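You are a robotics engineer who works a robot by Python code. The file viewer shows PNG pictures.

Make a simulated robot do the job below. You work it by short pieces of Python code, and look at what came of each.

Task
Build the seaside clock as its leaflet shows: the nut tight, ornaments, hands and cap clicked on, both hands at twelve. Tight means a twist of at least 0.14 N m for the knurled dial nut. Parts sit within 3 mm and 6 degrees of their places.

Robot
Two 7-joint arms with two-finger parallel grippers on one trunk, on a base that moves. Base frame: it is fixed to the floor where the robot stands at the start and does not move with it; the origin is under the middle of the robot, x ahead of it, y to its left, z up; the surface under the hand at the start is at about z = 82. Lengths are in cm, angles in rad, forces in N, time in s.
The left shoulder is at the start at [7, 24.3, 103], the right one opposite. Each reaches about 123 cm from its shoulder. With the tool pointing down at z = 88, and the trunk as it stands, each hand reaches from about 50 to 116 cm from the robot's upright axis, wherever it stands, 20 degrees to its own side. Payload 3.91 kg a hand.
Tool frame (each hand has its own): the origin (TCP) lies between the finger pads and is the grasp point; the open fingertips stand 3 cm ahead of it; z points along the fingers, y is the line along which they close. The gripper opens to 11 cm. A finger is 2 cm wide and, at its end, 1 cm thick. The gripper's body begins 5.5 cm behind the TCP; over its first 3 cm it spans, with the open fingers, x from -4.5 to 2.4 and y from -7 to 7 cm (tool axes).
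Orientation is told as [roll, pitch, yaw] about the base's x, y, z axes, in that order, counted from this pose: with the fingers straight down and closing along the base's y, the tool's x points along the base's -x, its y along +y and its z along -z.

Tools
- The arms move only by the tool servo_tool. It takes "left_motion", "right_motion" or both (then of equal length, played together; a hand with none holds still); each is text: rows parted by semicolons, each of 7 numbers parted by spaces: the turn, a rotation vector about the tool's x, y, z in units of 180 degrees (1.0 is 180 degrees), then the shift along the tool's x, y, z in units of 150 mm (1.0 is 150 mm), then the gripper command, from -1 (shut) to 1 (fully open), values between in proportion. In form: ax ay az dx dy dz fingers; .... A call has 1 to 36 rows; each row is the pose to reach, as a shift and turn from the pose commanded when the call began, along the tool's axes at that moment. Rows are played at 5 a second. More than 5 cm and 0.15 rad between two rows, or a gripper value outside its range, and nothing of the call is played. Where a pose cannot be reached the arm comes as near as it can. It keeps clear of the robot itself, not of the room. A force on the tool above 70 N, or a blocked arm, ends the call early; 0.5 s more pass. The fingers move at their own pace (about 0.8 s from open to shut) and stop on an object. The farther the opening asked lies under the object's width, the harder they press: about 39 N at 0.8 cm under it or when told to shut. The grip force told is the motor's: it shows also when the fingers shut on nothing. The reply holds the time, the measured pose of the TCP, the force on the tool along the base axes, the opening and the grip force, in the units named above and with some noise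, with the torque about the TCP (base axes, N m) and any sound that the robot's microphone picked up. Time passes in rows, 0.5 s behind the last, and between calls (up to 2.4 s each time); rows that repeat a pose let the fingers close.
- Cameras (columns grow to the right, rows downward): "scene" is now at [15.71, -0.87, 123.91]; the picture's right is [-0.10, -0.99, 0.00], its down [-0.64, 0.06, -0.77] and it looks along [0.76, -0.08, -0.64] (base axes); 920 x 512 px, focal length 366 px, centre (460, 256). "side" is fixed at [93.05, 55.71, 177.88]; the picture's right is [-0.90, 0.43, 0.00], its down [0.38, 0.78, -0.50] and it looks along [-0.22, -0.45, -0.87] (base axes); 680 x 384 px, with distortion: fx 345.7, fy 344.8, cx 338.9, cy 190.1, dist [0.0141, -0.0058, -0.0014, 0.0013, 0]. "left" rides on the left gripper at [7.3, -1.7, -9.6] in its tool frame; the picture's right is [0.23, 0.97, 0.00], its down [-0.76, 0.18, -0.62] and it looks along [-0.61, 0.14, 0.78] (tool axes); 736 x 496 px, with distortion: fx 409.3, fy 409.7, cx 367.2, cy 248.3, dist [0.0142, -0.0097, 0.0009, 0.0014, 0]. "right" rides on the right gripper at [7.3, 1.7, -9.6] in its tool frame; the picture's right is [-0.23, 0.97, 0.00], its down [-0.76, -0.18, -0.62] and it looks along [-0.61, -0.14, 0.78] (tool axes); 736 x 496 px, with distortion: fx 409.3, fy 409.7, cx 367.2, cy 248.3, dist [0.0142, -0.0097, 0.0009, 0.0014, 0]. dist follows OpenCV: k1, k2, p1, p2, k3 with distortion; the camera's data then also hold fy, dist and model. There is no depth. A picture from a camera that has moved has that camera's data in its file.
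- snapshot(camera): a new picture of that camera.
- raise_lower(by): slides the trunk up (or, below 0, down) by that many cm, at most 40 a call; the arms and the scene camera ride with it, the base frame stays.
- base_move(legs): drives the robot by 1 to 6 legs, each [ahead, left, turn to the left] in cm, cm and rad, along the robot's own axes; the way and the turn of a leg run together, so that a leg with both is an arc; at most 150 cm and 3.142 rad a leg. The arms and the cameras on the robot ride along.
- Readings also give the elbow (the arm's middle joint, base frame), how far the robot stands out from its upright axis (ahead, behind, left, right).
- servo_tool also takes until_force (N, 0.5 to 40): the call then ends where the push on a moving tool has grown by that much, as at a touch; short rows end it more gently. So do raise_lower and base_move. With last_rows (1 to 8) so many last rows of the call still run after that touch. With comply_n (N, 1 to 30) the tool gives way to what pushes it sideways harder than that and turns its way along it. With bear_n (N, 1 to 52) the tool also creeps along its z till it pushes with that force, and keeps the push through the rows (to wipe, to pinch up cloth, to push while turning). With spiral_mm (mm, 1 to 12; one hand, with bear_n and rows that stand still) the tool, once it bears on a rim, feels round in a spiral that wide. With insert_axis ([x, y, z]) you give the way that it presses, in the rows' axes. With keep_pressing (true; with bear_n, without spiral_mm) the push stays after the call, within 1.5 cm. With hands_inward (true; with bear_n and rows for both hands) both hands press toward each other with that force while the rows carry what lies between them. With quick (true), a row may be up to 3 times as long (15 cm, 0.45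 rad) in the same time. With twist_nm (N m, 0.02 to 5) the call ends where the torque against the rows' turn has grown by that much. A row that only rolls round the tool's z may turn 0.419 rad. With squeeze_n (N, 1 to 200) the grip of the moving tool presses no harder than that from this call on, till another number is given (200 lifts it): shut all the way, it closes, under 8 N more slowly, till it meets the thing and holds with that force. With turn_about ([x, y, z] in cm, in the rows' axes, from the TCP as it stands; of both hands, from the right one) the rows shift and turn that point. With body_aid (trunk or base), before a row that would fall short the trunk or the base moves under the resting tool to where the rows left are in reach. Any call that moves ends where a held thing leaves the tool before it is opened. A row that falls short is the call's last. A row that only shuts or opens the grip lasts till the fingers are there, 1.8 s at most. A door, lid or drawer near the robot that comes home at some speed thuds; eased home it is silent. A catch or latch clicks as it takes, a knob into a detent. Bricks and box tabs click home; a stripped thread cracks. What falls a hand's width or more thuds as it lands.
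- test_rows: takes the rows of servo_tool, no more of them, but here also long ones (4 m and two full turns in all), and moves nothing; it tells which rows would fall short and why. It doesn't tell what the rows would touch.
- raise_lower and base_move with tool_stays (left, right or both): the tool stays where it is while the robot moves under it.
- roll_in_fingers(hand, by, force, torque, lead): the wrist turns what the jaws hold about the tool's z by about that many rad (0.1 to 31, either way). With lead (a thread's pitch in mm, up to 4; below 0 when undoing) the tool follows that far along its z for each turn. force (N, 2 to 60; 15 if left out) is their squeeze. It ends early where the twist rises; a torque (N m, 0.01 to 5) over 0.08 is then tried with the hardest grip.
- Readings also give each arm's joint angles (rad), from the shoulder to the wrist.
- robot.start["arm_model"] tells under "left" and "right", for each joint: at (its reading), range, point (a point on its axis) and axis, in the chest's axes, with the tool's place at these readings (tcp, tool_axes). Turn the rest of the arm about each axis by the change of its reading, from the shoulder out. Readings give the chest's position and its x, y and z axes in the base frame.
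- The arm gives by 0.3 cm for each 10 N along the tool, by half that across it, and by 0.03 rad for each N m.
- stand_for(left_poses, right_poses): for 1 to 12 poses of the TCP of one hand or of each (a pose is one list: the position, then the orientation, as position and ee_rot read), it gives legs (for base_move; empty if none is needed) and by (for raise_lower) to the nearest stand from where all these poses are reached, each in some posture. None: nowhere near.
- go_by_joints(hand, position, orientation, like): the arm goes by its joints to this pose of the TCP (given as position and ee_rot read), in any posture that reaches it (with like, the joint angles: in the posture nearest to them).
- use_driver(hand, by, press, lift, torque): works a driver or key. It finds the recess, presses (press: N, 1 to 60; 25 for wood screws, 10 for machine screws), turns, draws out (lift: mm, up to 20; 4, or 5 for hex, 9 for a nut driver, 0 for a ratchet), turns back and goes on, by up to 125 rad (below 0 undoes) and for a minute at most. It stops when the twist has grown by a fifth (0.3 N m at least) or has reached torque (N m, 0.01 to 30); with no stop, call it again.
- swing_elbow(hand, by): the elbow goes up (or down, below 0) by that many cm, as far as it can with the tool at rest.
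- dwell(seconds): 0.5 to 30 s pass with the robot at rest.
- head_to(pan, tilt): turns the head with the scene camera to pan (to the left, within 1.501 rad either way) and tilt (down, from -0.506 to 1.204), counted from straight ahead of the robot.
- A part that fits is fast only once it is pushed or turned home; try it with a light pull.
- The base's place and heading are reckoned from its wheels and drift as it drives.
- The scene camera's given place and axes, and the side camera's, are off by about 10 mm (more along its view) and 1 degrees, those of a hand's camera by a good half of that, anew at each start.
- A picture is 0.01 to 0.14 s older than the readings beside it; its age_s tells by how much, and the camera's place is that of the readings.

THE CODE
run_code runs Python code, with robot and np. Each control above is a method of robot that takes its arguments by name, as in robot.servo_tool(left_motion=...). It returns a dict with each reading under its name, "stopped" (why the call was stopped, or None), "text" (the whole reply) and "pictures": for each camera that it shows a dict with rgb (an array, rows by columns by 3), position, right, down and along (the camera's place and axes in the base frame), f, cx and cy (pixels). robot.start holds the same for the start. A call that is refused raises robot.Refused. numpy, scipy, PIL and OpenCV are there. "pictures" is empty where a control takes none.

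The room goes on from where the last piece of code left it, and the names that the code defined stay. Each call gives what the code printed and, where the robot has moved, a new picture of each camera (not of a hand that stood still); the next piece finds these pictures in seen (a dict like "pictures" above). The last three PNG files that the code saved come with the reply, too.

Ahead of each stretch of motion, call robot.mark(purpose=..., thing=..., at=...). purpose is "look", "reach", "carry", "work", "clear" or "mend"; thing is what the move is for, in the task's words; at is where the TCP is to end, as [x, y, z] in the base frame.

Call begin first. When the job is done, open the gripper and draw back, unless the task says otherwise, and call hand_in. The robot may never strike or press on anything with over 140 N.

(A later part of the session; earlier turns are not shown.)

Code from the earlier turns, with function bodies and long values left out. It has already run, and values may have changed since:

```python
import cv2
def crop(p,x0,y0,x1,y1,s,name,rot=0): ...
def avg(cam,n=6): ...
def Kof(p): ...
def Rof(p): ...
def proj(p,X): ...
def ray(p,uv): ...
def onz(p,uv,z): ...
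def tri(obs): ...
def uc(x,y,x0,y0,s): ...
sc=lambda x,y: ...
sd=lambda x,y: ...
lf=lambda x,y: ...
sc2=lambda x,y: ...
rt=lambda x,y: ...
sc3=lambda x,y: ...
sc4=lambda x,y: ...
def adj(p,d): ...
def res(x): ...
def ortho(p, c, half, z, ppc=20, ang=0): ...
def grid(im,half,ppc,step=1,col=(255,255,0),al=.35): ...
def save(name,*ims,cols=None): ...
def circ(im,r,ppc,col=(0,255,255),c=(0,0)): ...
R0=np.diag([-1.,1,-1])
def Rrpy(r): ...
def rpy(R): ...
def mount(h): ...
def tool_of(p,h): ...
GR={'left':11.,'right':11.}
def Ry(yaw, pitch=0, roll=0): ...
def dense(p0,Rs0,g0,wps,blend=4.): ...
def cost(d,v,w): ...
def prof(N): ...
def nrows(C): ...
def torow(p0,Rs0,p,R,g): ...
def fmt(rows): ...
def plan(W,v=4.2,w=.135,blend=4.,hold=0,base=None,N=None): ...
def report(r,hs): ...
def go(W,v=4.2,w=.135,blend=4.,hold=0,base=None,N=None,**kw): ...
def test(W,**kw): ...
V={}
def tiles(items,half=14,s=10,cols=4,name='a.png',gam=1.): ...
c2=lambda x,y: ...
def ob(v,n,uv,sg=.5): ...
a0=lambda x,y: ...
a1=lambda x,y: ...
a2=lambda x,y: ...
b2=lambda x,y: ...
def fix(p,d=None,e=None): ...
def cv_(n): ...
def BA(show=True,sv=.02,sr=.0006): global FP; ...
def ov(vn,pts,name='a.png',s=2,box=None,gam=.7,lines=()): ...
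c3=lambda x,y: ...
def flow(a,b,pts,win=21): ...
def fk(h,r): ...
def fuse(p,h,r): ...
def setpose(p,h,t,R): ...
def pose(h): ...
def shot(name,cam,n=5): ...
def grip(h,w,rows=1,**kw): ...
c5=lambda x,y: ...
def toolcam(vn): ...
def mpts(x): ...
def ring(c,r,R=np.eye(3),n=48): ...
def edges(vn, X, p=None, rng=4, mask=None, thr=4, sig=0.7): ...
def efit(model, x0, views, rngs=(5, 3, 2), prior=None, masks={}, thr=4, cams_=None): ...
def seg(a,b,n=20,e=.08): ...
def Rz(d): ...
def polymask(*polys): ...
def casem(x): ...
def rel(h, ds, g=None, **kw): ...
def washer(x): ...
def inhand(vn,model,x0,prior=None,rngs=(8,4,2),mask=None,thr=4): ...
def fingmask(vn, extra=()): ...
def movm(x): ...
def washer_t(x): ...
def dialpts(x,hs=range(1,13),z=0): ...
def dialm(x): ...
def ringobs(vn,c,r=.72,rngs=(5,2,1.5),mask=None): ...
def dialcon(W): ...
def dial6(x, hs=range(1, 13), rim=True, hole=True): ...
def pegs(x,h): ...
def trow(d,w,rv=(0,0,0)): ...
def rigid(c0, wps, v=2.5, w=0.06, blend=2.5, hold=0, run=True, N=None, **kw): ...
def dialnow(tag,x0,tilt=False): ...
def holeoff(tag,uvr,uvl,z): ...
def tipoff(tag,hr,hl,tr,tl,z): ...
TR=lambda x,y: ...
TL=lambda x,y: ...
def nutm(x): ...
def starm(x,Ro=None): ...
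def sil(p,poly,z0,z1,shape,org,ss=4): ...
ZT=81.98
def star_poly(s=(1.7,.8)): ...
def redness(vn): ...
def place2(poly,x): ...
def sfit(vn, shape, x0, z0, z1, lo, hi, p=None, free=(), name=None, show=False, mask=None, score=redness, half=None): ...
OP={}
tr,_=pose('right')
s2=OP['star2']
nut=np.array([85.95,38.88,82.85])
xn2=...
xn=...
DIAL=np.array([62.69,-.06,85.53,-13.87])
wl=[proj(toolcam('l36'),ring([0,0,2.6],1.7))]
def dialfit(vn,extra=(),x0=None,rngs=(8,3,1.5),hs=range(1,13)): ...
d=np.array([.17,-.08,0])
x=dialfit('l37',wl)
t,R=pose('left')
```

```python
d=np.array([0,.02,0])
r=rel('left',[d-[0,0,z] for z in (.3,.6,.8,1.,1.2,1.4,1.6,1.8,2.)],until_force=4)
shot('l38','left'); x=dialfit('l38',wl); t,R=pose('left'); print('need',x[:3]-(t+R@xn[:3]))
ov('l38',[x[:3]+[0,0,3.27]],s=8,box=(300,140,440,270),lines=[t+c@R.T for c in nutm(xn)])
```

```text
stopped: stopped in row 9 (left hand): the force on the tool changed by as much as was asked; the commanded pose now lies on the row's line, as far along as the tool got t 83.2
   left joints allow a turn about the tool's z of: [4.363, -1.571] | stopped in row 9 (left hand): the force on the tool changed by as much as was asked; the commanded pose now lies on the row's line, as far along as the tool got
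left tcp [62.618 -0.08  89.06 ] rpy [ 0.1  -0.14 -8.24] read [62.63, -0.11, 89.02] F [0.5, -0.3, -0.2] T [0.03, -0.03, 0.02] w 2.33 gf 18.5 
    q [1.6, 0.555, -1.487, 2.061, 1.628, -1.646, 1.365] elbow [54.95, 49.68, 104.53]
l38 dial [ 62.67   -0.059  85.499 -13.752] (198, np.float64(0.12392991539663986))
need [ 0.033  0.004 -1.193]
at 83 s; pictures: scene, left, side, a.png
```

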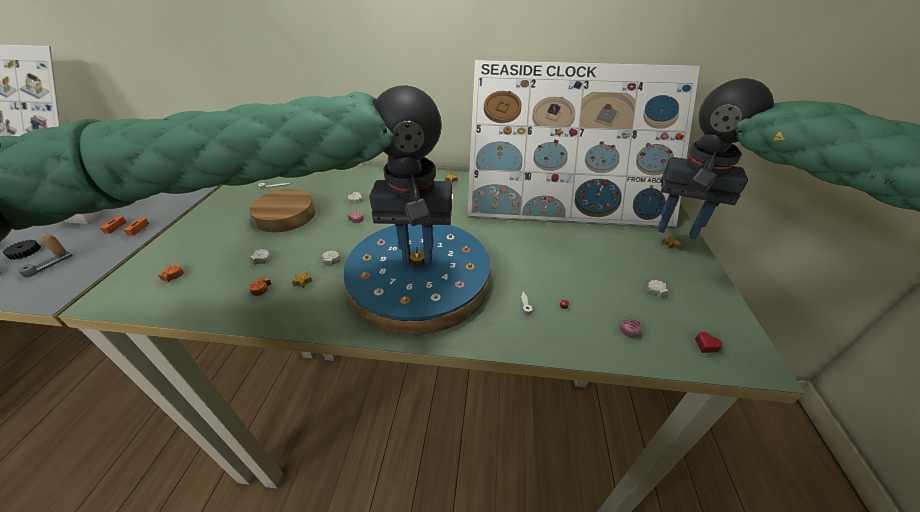

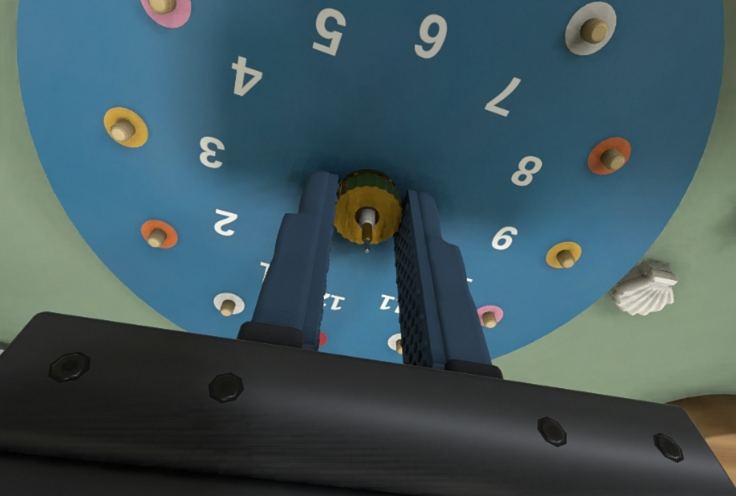

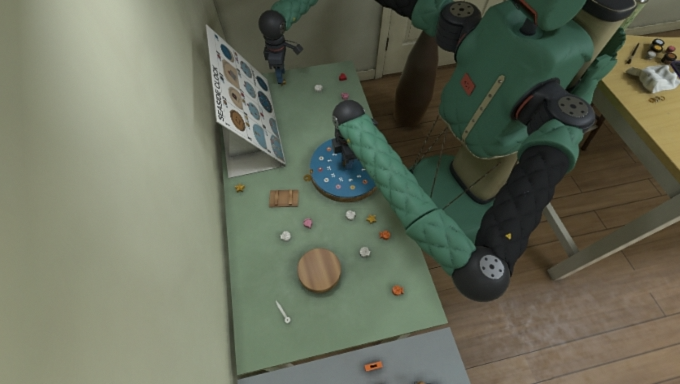

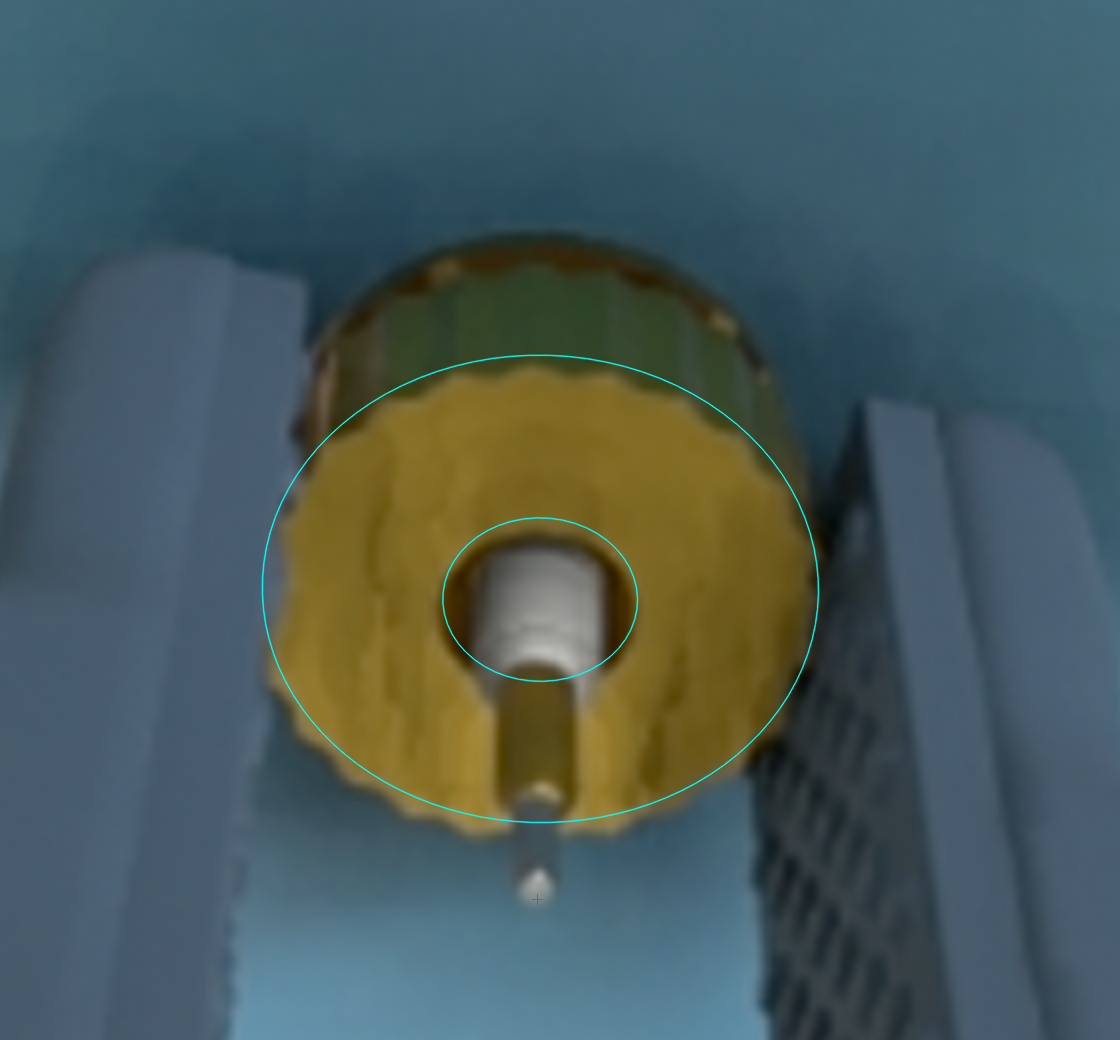

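```python
robot.mark(purpose='work',thing='knurled dial nut',at=[62.65,-.07,88.85])
r=robot.servo_tool(left_motion=fmt([trow([0,0,0],1.5,(0,0,a)) for a in np.arange(1,21)*.2]),bear_n=4,twist_nm=.1); report(r,['left'])
shot('l39','left'); x=dialfit('l39',wl); t,R=pose('left')
xq=efit(nutm,np.r_[x[:2],x[2]+1.15,1.231,.431],['l39'],prior=lambda y:np.r_[(y[3:]-[1.231,.431])/.002,(y[:2]-x[:2])/.003],rngs=(6,3,2),masks={'l39':fingmask('l39')}); print('nut top over dial',xq[2]-x[2],'in tool',R.T@(xq[:3]-t))
x38=dialfit('l38',wl); xq8=efit(nutm,np.r_[x38[:2],x38[2]+1.2,1.231,.431],['l38'],prior=lambda y:np.r_[(y[3:]-[1.231,.431])/.002,(y[:2]-x38[:2])/.003],rngs=(6,3,2),masks={'l38':fingmask('l38')}); print('before',xq8[2]-x38[2])
ov('l39',[x[:3]+[0,0,3.27]],s=8,box=(300,140,440,270),lines=nutm(xq))
```

```text
stopped: None t 87.6
   left joints allow a turn about the tool's z of: [0.349, -5.585]
left tcp [62.605 -0.151 89.09 ] rpy [ -0.04   0.58 122.52] read [62.57, -0.21, 89.09] F [3.2, -2.0, 3.4] T [-0.02, -0.06, -0.01] w 2.26 gf 18.4 
    q [1.503, 0.548, -1.379, 2.065, 1.58, -1.726, -2.635] elbow [55.38, 49.24, 100.31]
l39 dial [ 62.633  -0.071  85.568 -14.386] (191, np.float64(0.12305112475949563))
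nut top over dial 1.3183711900279746 in tool [-0.112 -0.005  2.202]
l38 dial [ 62.67   -0.059  85.499 -13.752] (198, np.float64(0.12392991539663986))
before 1.253546032210977
at 88 s; pictures: scene, left, side, a.png
```

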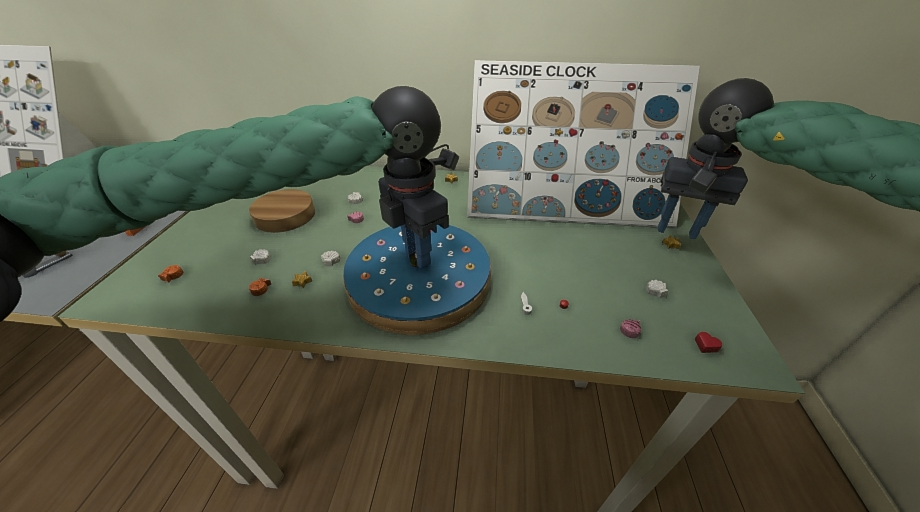

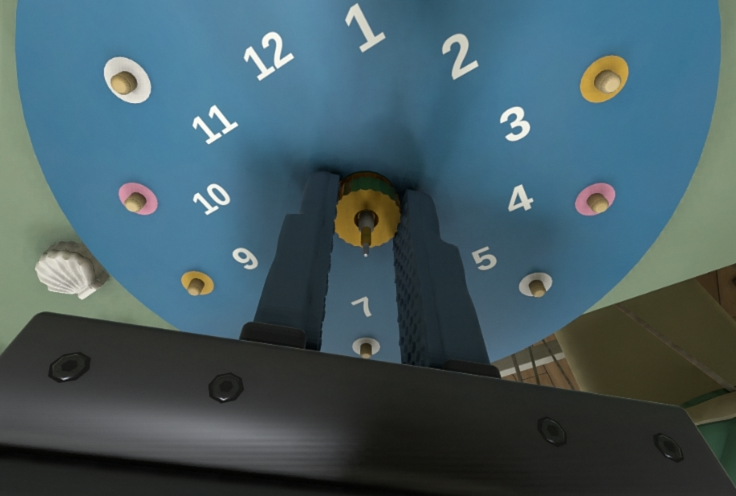

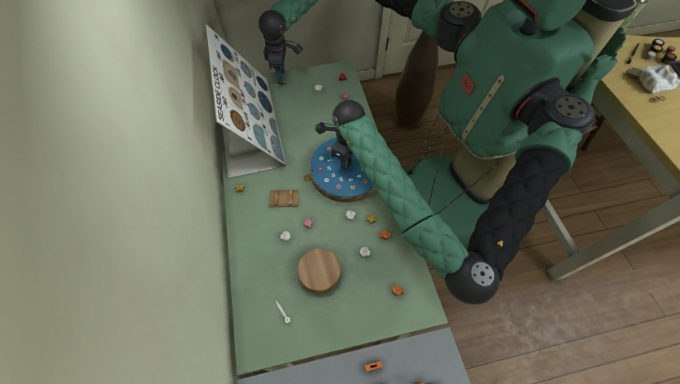

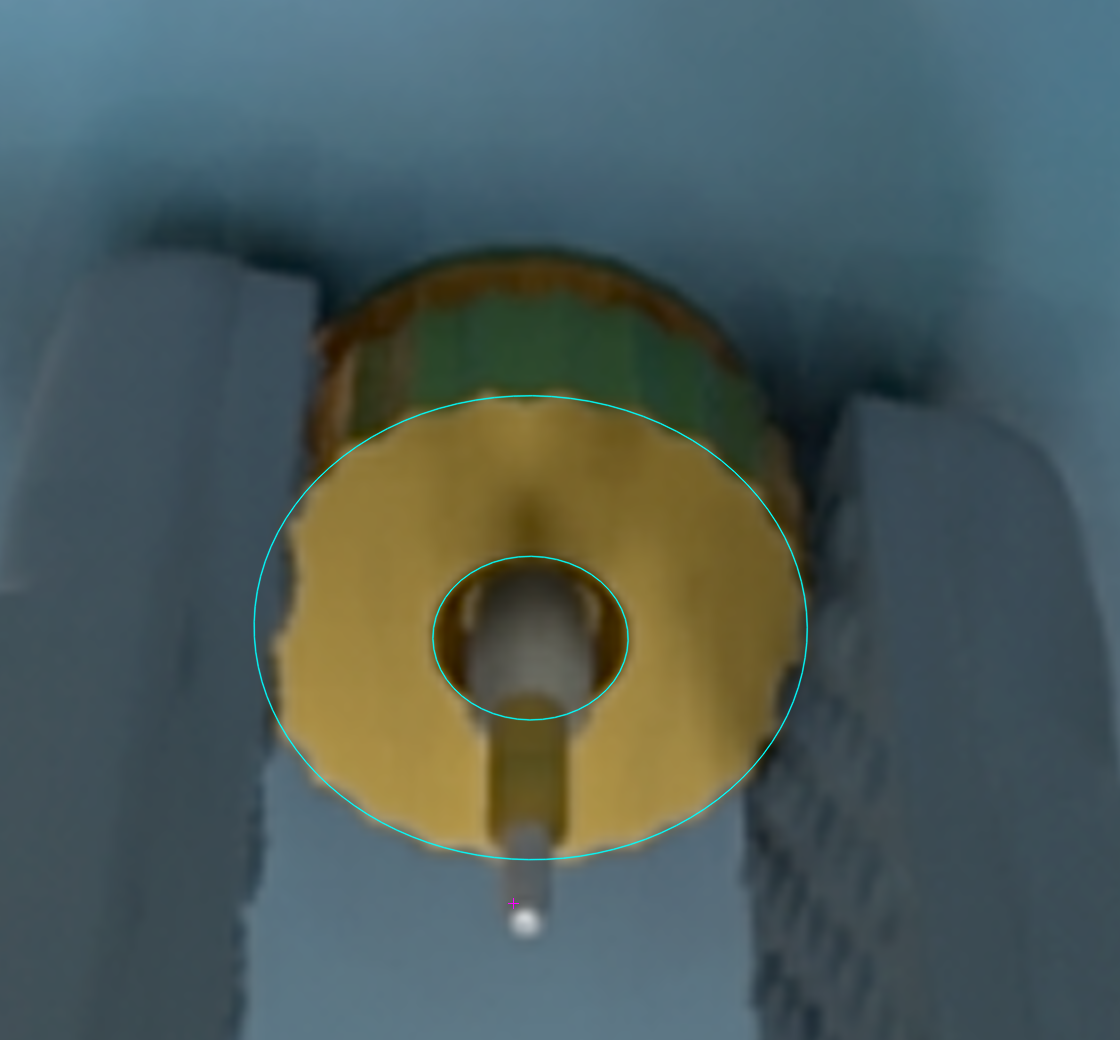

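```python
r=robot.roll_in_fingers(hand='left',by=14,force=20,torque=.21,lead=1.25); report(r,['left']); print(r['text'][-700:])
GR['left']=r['left_grip_width']
shot('l40','left'); shot('sc40','scene'); x=dialfit('l40',wl); t,R=pose('left')
xq=efit(nutm,np.r_[x[:2],x[2]+1.1,1.231,.431],['l40'],prior=lambda y:np.r_[(y[3:]-[1.231,.431])/.002,(y[:2]-x[:2])/.003],rngs=(6,3,2),masks={'l40':fingmask('l40')}); print('nut top over dial',xq[2]-x[2],'in tool',R.T@(xq[:3]-t))
ov('l40',[x[:3]+[0,0,3.27]],s=8,box=(300,140,440,280),lines=nutm(xq))
```

```text
stopped: None t 139.6
   fingers rolled: 13.998 | strokes: 6
left tcp [62.641 -0.222 89.   ] rpy [   0.26    0.23 -139.65] read [62.63, -0.23, 89.03] F [-0.3, -1.2, -0.9] T [-0.03, 0.01, 0.03] w 3.57 gf 0.1 
    q [1.318, 0.496, -1.173, 2.065, 1.484, -1.911, -0.934] elbow [54.92, 47.31, 91.9]
84, -1.911, -0.934]
left_elbow: [54.92, 47.31, 91.9]
right_position: [66.61, -47.81, 87.72]
right_ee_rot: [0.003, -0.004, -0.499]
right_ft_force: [-0.1, 0.2, -0.6]
right_mean force: [0.23, 0.07, -0.1]
right_ft_torque: [-0.01, 0.01, -0.01]
right_grip_width: 4.18
right_gripper_force: 0.0
right_joint angles: [1.497, 1.309, -1.395, 1.983, -1.553, 1.667, -1.969]
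right_elbow: [24.56, -75.57, 102.26]
trunk travel left (down, up): [-47.4, 46.6]
robot x, y, heading: [-0.11, 0.12, -0.001]
stands out: [72.4, 27.0, 55.5, 84.5]
chest position: [0.89, -0.25, 102.79]
chest axes: [[1.0, 0.0, -0.0086], [0.0, 1.0, 0.003], [0.0086, -0.003, 1.0]]
head pan, tilt: [-0.101, 0.691]
fingers rolled: 13.998
strokes: 6
l40 dial [ 62.678  -0.115  85.517 -13.26 ] (184, np.float64(0.0815419047727083))
nut top over dial 1.2504389974051833 in tool [ 0.12  -0.041  2.233]
at 140 s; pictures: scene, left, side, a.png
```

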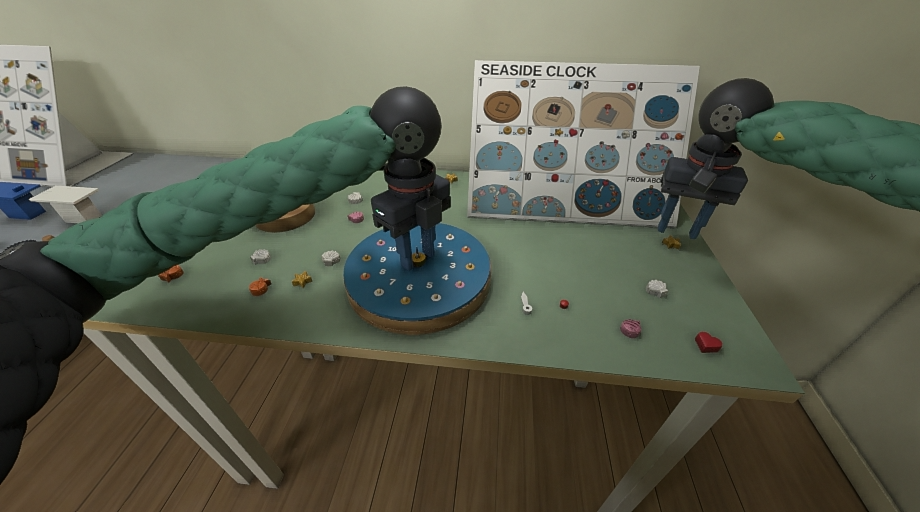

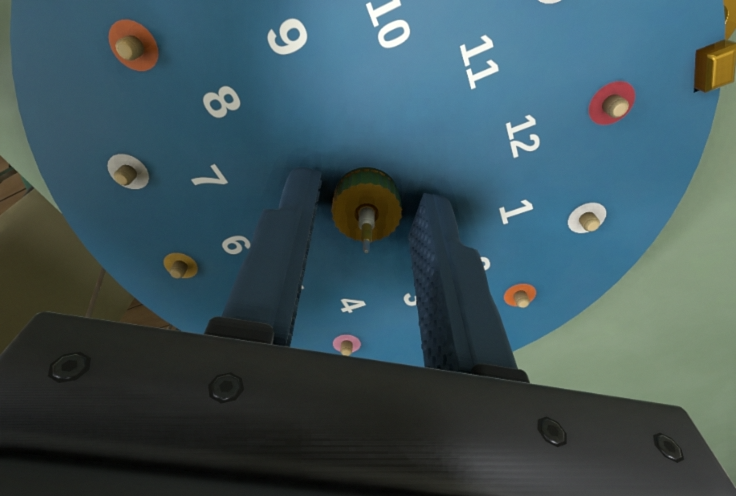

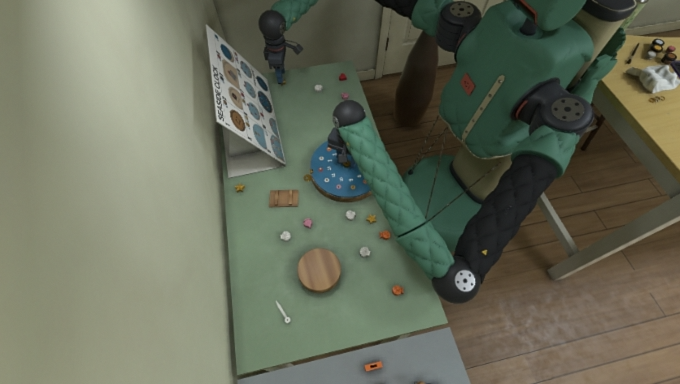

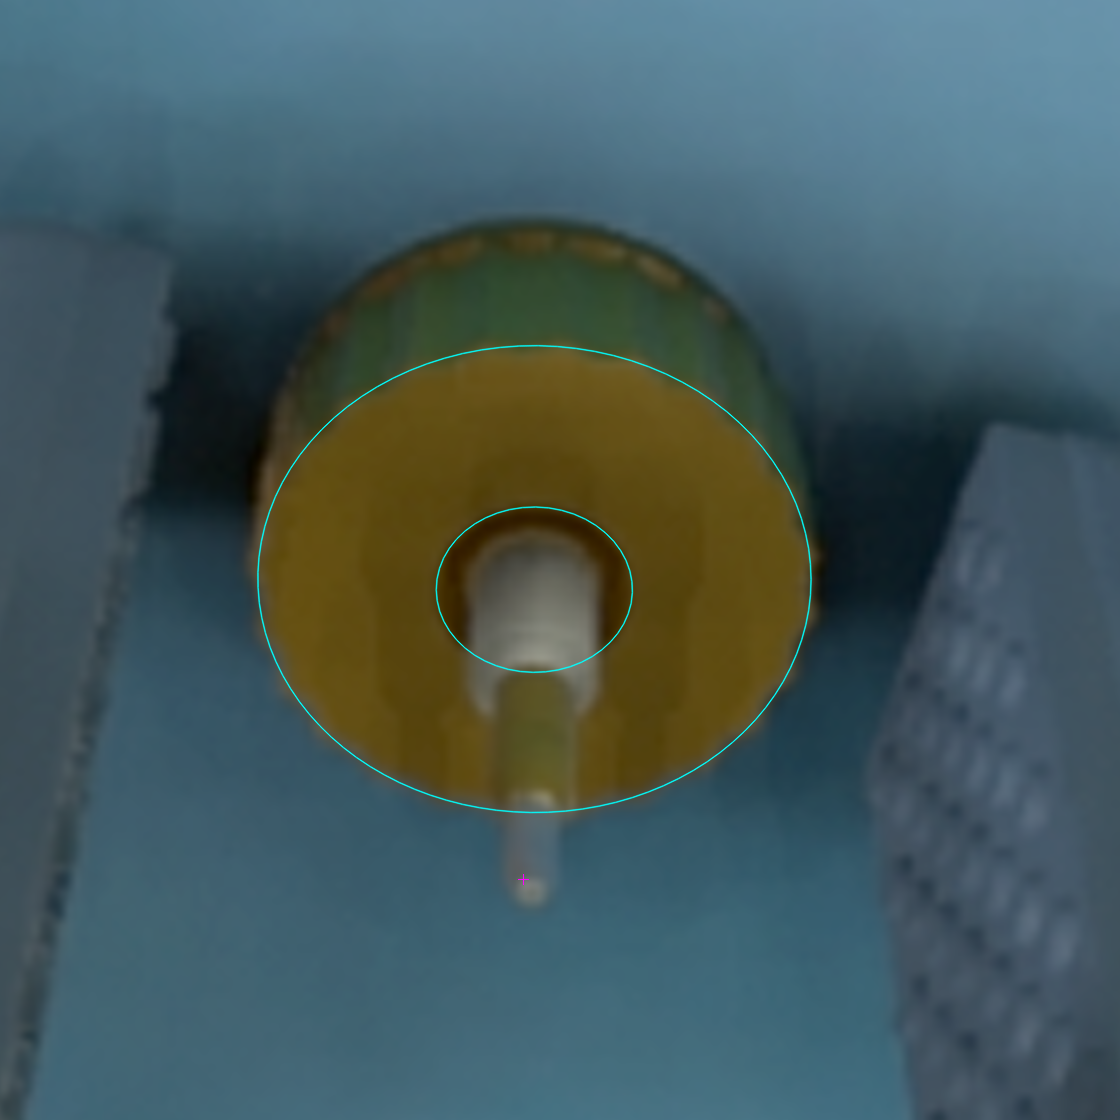

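```python
for vn in ['sc28','sc40']:
    print(vn,efit(lambda x:dial6(x,(2,3,4,5,6,7,8),hole=False,rim=False),DIAL,[vn],rngs=(2.5,1.5)),efit.info)
robot.mark(purpose='work',thing='knurled dial nut',at=[62.65,-.1,88.95])
r=robot.swing_elbow(hand='left',by=15); report(r,['left'])
shot('l41','left',3); x=dialfit('l41',wl); t,R=pose('left'); print('axis in tool',R.T@(x[:3]-t))
```

```text
sc28 [ 62.602   0.111  85.473 -14.   ] (220, np.float64(0.17939681700572468))
sc40 [ 62.54    0.134  85.446 -13.561] (220, np.float64(0.17302045514961106))
stopped: None t 141.2
left tcp [62.667 -0.215 88.988] rpy [   0.19    0.29 -139.63] read [62.66, -0.22, 89.02] F [1.1, -0.2, 0.4] T [-0.02, 0.0, 0.04] w 3.57 gf 0.1 
    q [1.642, 0.559, -1.541, 2.065, 1.641, -1.597, -0.93] elbow [54.82, 49.7, 106.9]
l41 dial [ 62.701  -0.095  85.492 -13.25 ] (182, np.float64(0.10260251123706614))
axis in tool [ 0.087 -0.081  3.496]
at 141 s; pictures: scene, side
```

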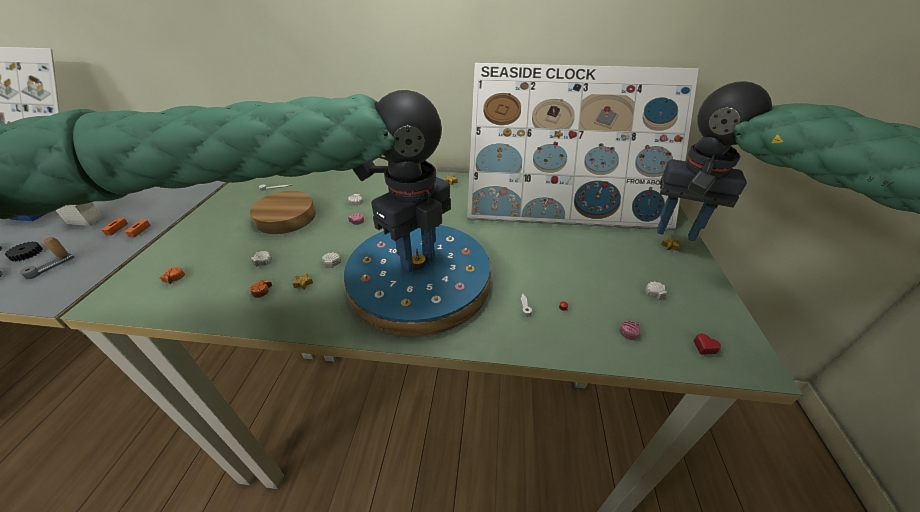

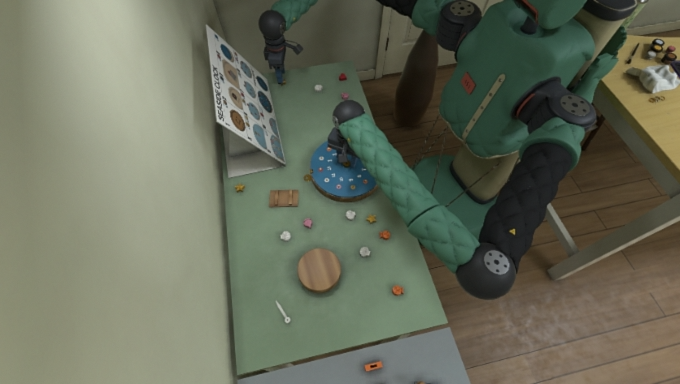

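```python
r=robot.roll_in_fingers(hand='left',by=9,force=20,torque=.21,lead=.75); report(r,['left'])
GR['left']=r['left_grip_width']
shot('l42','left'); shot('sc42','scene'); x=dialfit('l42',wl); t,R=pose('left')
xq=efit(nutm,np.r_[x[:2],x[2]+1.1,1.231,.431],['l42'],prior=lambda y:np.r_[(y[3:]-[1.231,.431])/.002,(y[:2]-x[:2])/.003],rngs=(6,3,2),masks={'l42':fingmask('l42')}); print('nut top over dial',xq[2]-x[2],'in tool',R.T@(xq[:3]-t))
ov('l42',[x[:3]+[0,0,3.27]],s=8,box=(300,140,440,280),lines=nutm(xq))
```

```text
stopped: the twist at the wrist rose to the torque asked for t 174.1
   fingers rolled: 7.226 | strokes: 5 | stopped: the twist at the wrist rose to the torque asked for
left tcp [62.697 -0.004 88.896] rpy [   0.56    0.58 -157.19] read [62.64, 0.0, 88.9] F [0.6, 0.5, -0.1] T [-0.01, -0.01, 0.0] w 3.56 gf 0.0 
    q [1.419, 0.532, -1.295, 2.066, 1.525, -1.798, -1.236] elbow [55.0, 48.61, 96.93]
l42 dial [ 62.618   0.037  85.539 -13.814] (183, np.float64(0.08498360422899369))
nut top over dial 0.9593665475391049 in tool [-0.11  -0.023  2.396]
at 174 s; pictures: scene, left, side, a.png
```

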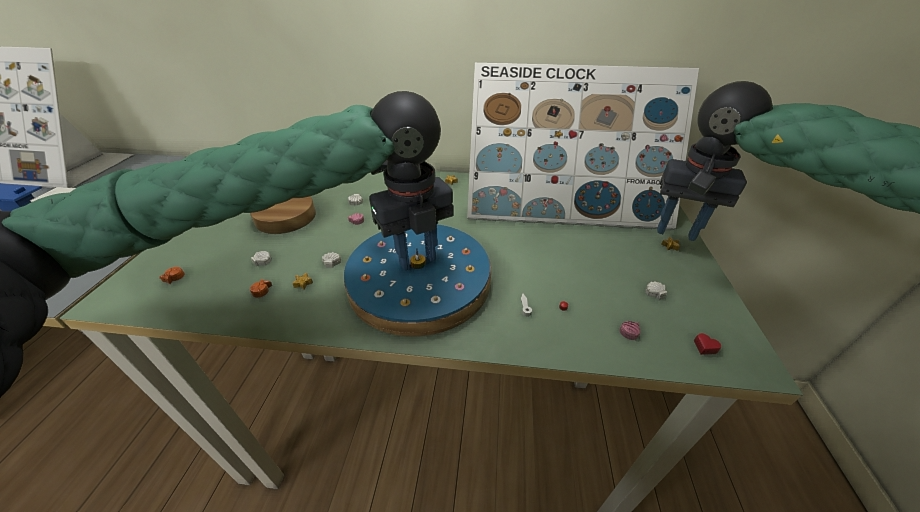

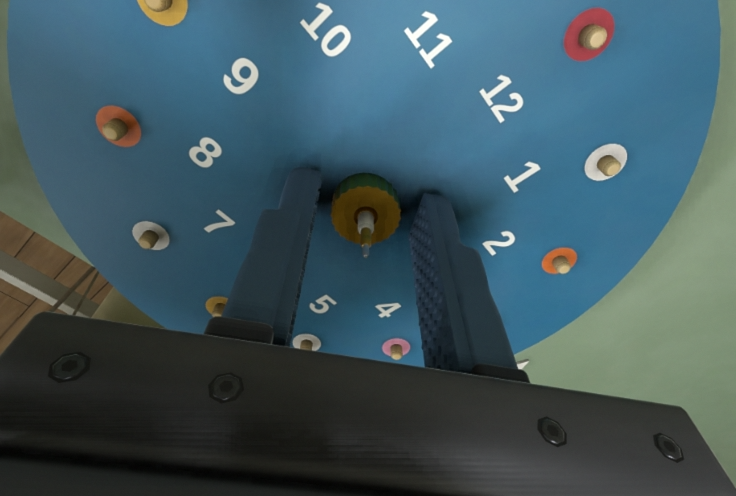

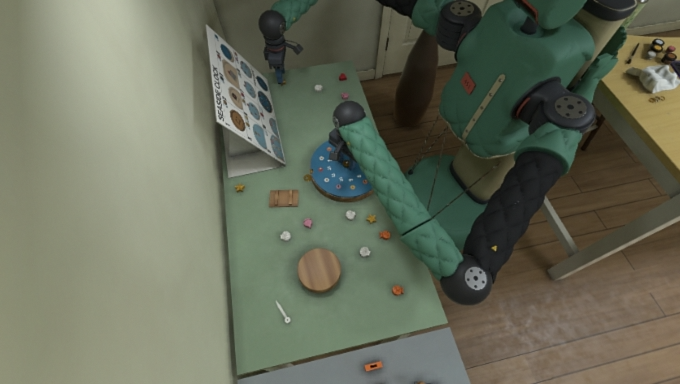

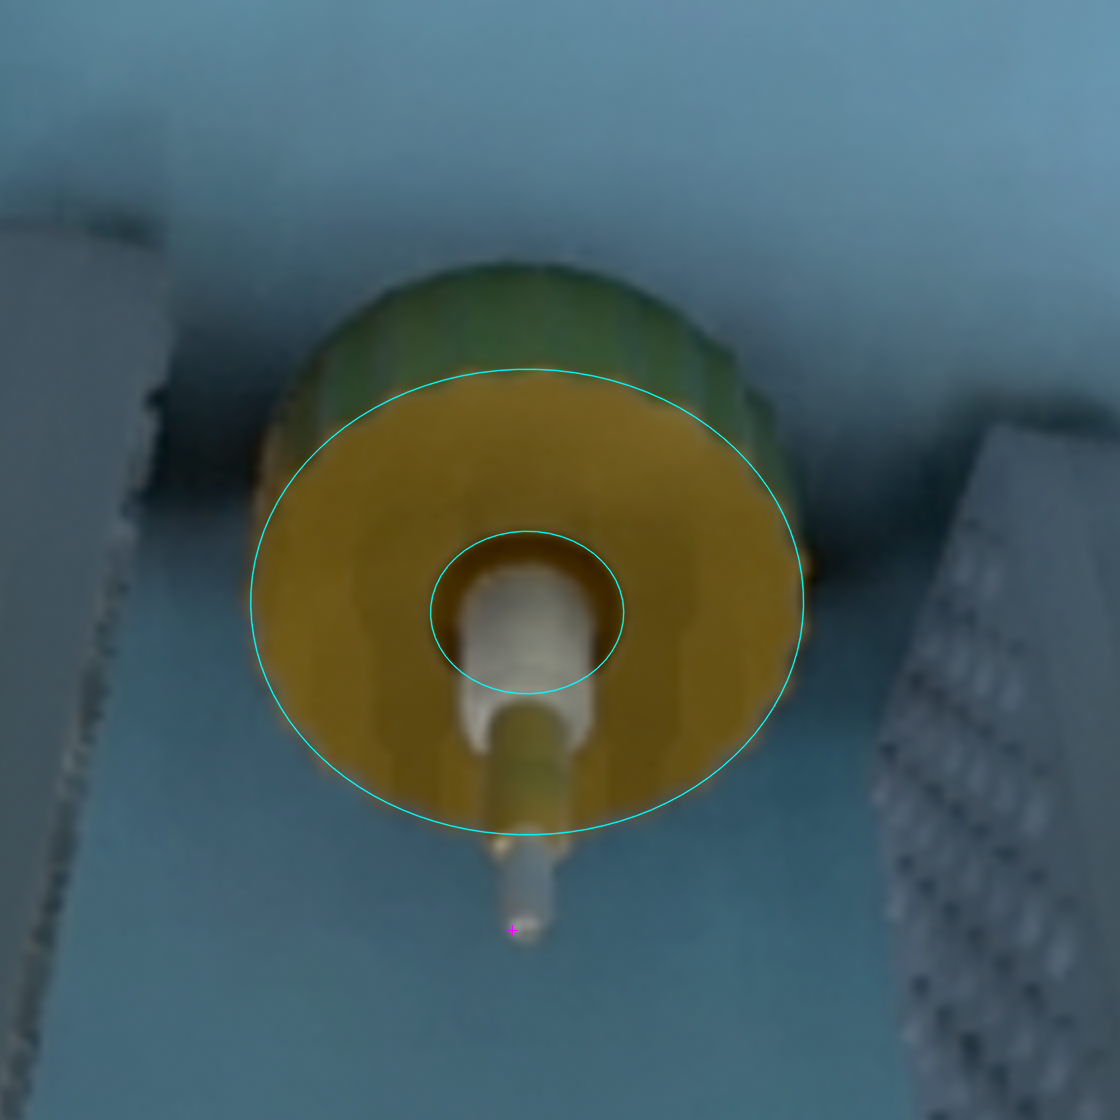

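```python
STAR=lambda s=None: star_poly((1.65,.92))
ZG=ZT+3.22
x2=sfit('r34',STAR,OP['star2'],ZT,ZT+.8,-.04,.06,mask=fingmask('r34')); print('star2',x2,sfit.err); im1=sfit.im
def axisyaw(a,near,step=180): return (a-90-near+step/2)%step-step/2+near
y2=axisyaw(x2[2],-28.7,36); ax=Rz(y2+90)@[1,0,0]; sg=1 if abs((y2+90-x2[2]+36)%72-36)<1 else -1
g2=np.r_[x2[:2],ZG]+ax*sg*.15; print(y2,sg,g2)
s1=OP['star1']; y1=axisyaw(s1[2],-109,36); tl,_=pose('left')
robot.mark(purpose='reach',thing='star ornament',at=list(g2))
r=go({'left':[(tl+[0,0,4.8],Ry(-154),3.6),([s1[0],s1[1]-3,92.8],Ry(y1-6),4.2),([s1[0],s1[1],87.8],Ry(y1),4.2)],
      'right':[(g2+[0,0,1.3],Ry(y2),4.1),(g2+[0,0,.03],Ry(y2),3.9)]},blend=2.)
shot('r43','right');shot('l43','left')
x2=sfit('r43',STAR,x2,ZT,ZT+.8,-.04,.06,mask=fingmask('r43')); t,R=pose('right'); print('star2',x2,sfit.err,'in tool',R.T@(np.r_[x2[:2],ZT]-t)); im2=sfit.im
x1=sfit('l43',STAR,s1,ZT,ZT+.8,-.04,.06,mask=fingmask('l43')); print('star1',x1,sfit.err); save('a.png',im1,im2,sfit.im)
```

```text
star2 [ 66.658 -47.878 -10.296] 0.0684651071033784
-28.296048307049528 1 [ 66.729 -47.746  85.2  ]
stopped: None t 176.7
   left joints allow a turn about the tool's z of: [2.269, -3.665] | right joints allow a turn about the tool's z of: [4.887, -0.873]
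left tcp [63.558 19.326 87.521] rpy [  -0.     -0.03 -109.4 ] read [63.59, 19.33, 87.55] F [-0.4, 0.4, 0.6] T [-0.02, 0.0, 0.01] w 4.2 gf 0.0 
    q [1.503, 0.92, -1.405, 2.152, 1.592, -1.682, -0.681] elbow [42.66, 65.0, 101.21]
right tcp [ 66.783 -47.627  85.254] rpy [ -0.24  -0.08 -28.08] read [66.77, -47.65, 85.27] F [-0.2, 0.3, 0.3] T [-0.01, 0.0, -0.02] w 4.15 gf 0.1 
    q [1.487, 1.309, -1.433, 1.981, -1.578, 1.628, -1.981] elbow [24.77, -75.43, 102.0]
star2 [ 66.775 -47.878 -10.727] 0.09007231275429825 in tool [-0.107 -0.211  3.275]
star1 [ 63.846  19.286 -19.264] 0.051009224601166886
at 177 s; pictures: scene, right, left, side, a.png
```

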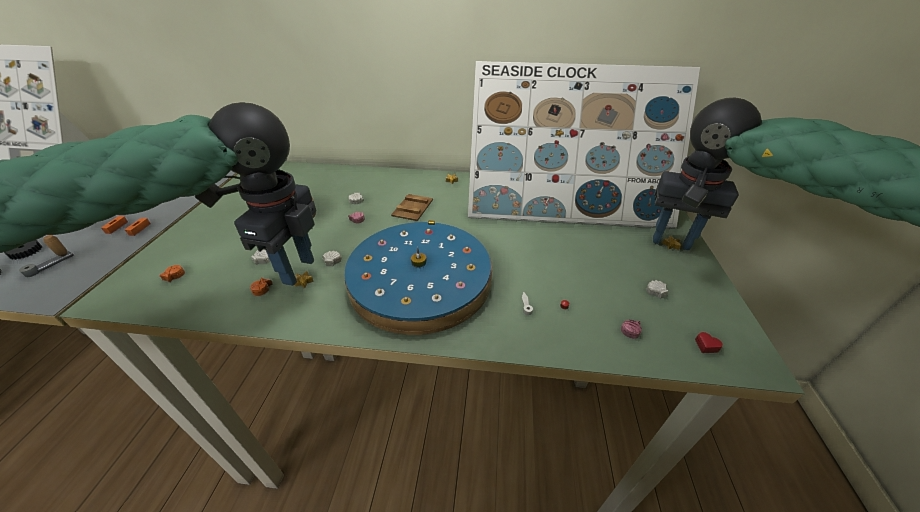

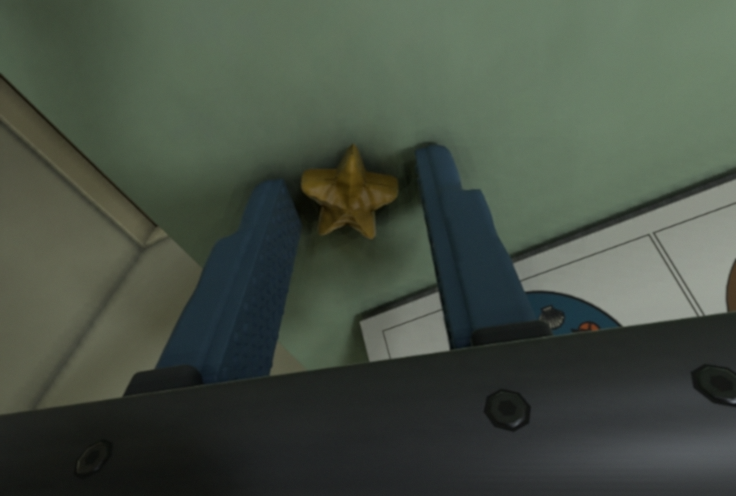

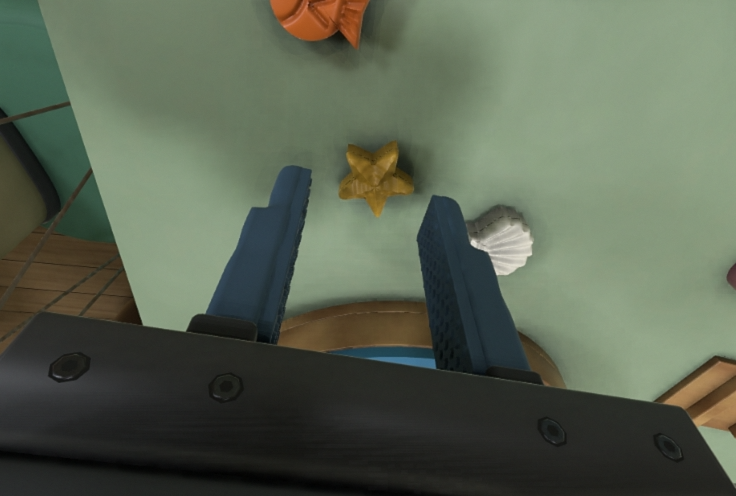

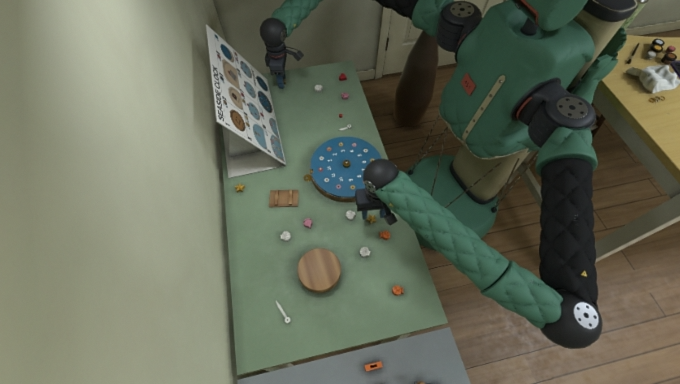

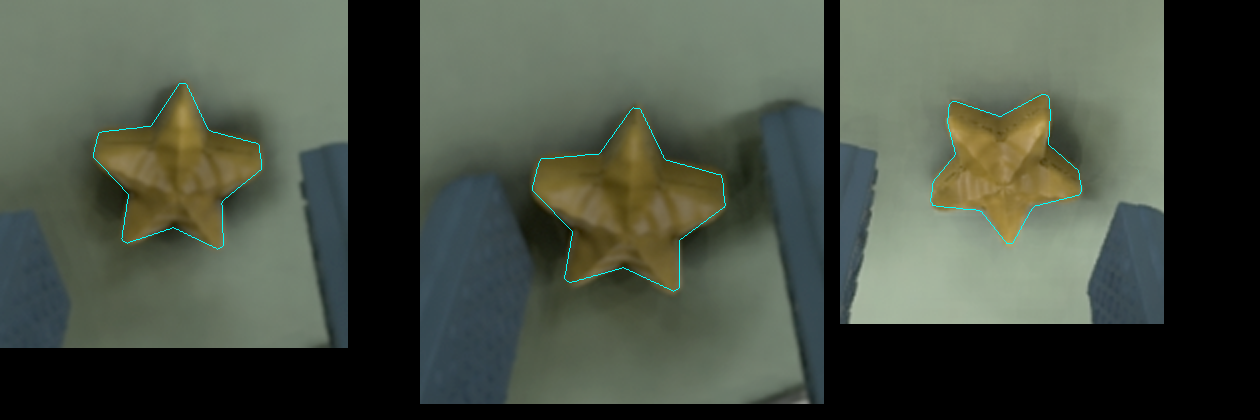

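```python
def handcam(vn):
    h=V[vn]['cam']; p=dict(V[vn]); setpose(p,h,np.zeros(3),R0); return fix(p)
def yawof(R): return np.degrees(rpy(R))[2]
def wrap(a,per=360): return (a+per/2)%per-per/2
def tightmask(vn,extra=()):
    # only the parts of the fingers that can stand before a held thing
    tc=toolcam(vn); w=V[vn]['w']/2; ps=[]
    for s in (-1,1):
        c=np.array([[x,s*(w+y),z] for x in(-1.0,1.03) for y in(-.03,1.1) for z in(3.0,-3)]); ps.append(cv2.convexHull(proj(tc,c).astype(np.float32))[:,0])
    return polymask(*ps,*extra)
def held(vn,shape,x0,dz,hgt,lo,hi,**kw):
    x=sfit(vn,shape,x0,-dz,-dz+hgt,lo,hi,p=handcam(vn),mask=tightmask(vn),**kw); print('held',x,'err',round(sfit.err,3)); return x
r=grip('right',1.8,squeeze_n=30)
shot('r44','right'); t,R=pose('right'); dz=t[2]-ZT
H=held('r44',STAR,[.1,-.15,90],dz,.8,-.04,.06); save('a.png',sfit.im)
DIAL=np.array([62.66,-.04,85.52,-13.75])
def placepose(H,dz,hour,want,per,near,D=None,above=1.15):
    D=DIAL if D is None else D
    yaw=wrap(D[3]+want-H[2]-near,per)+near; q=pegs(D,hour); return np.r_[q[:2]-Rz(yaw)[:2,:2]@H[:2],q[2]+dz+above],yaw
P_,yw=placepose(H,dz,3,0,72,-32); print(P_,yw)
robot.mark(purpose='carry',thing='star ornament',at=list(P_-[0,0,1.15]))
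r=go({'right':[(t+[-.3,1,5.5],None),(P_+[.3,-2,1.6],Ry(yw)),(P_,Ry(yw))]},blend=3,hold=1)
shot('r45','right'); wo=lambda vn:[proj(toolcam(vn),ring([0,0,2.8],2.2))]
x=dialfit('r45',wo('r45')); t,R=pose('right'); H2=held('r45',STAR,H,dz,.8,-.15,.03)
def need(h,x,H,dz,hour):
    t,R=pose(h); return pegs(x,hour)-(t+R@R0@np.r_[H[:2],-dz])
print('need',need('right',x,H,dz,3),'turn',wrap(x[3]-H2[2]-yawof(R),72))
ov('r45',[pegs(x,3)+[0,0,.6]],lines=dial6(x),name='b.png',s=2,box=(100,0,736,400))
```

```text
stopped: None t 177.7
   right joints allow a turn about the tool's z of: [4.887, -0.873]
right tcp [ 66.671 -47.669  85.254] rpy [ -0.17   0.22 -28.18] read [66.78, -47.61, 85.27] F [0.7, -0.7, -1.0] T [0.01, -0.01, 0.04] w 2.79 gf 26.4 
    q [1.485, 1.307, -1.433, 1.981, -1.574, 1.63, -1.981] elbow [24.77, -75.43, 102.0]
held [ 0.121 -0.157 88.648] err 0.057
[60.591 -8.197 89.944] -30.398336033157705
stopped: None t 181.4
   right joints allow a turn about the tool's z of: [4.189, -1.745]
right tcp [60.701 -8.132 90.091] rpy [  0.16  -0.08 -30.51] read [60.74, -8.09, 90.08] F [0.1, 0.8, -0.2] T [-0.01, -0.02, 0.0] w 2.79 gf 26.3 
    q [1.545, 0.714, -1.407, 2.168, -1.518, 1.7, -1.154] elbow [50.2, -56.76, 102.92]
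r45 dial [ 62.588  -0.123  85.503 -13.885] (90, np.float64(0.21037199221013914))
held [ 0.069 -0.168 89.42 ] err 0.317
need [-0.21  -0.148 -1.313] turn -0.7935174543183621
at 181 s; pictures: scene, right, side, a.png, b.png
```

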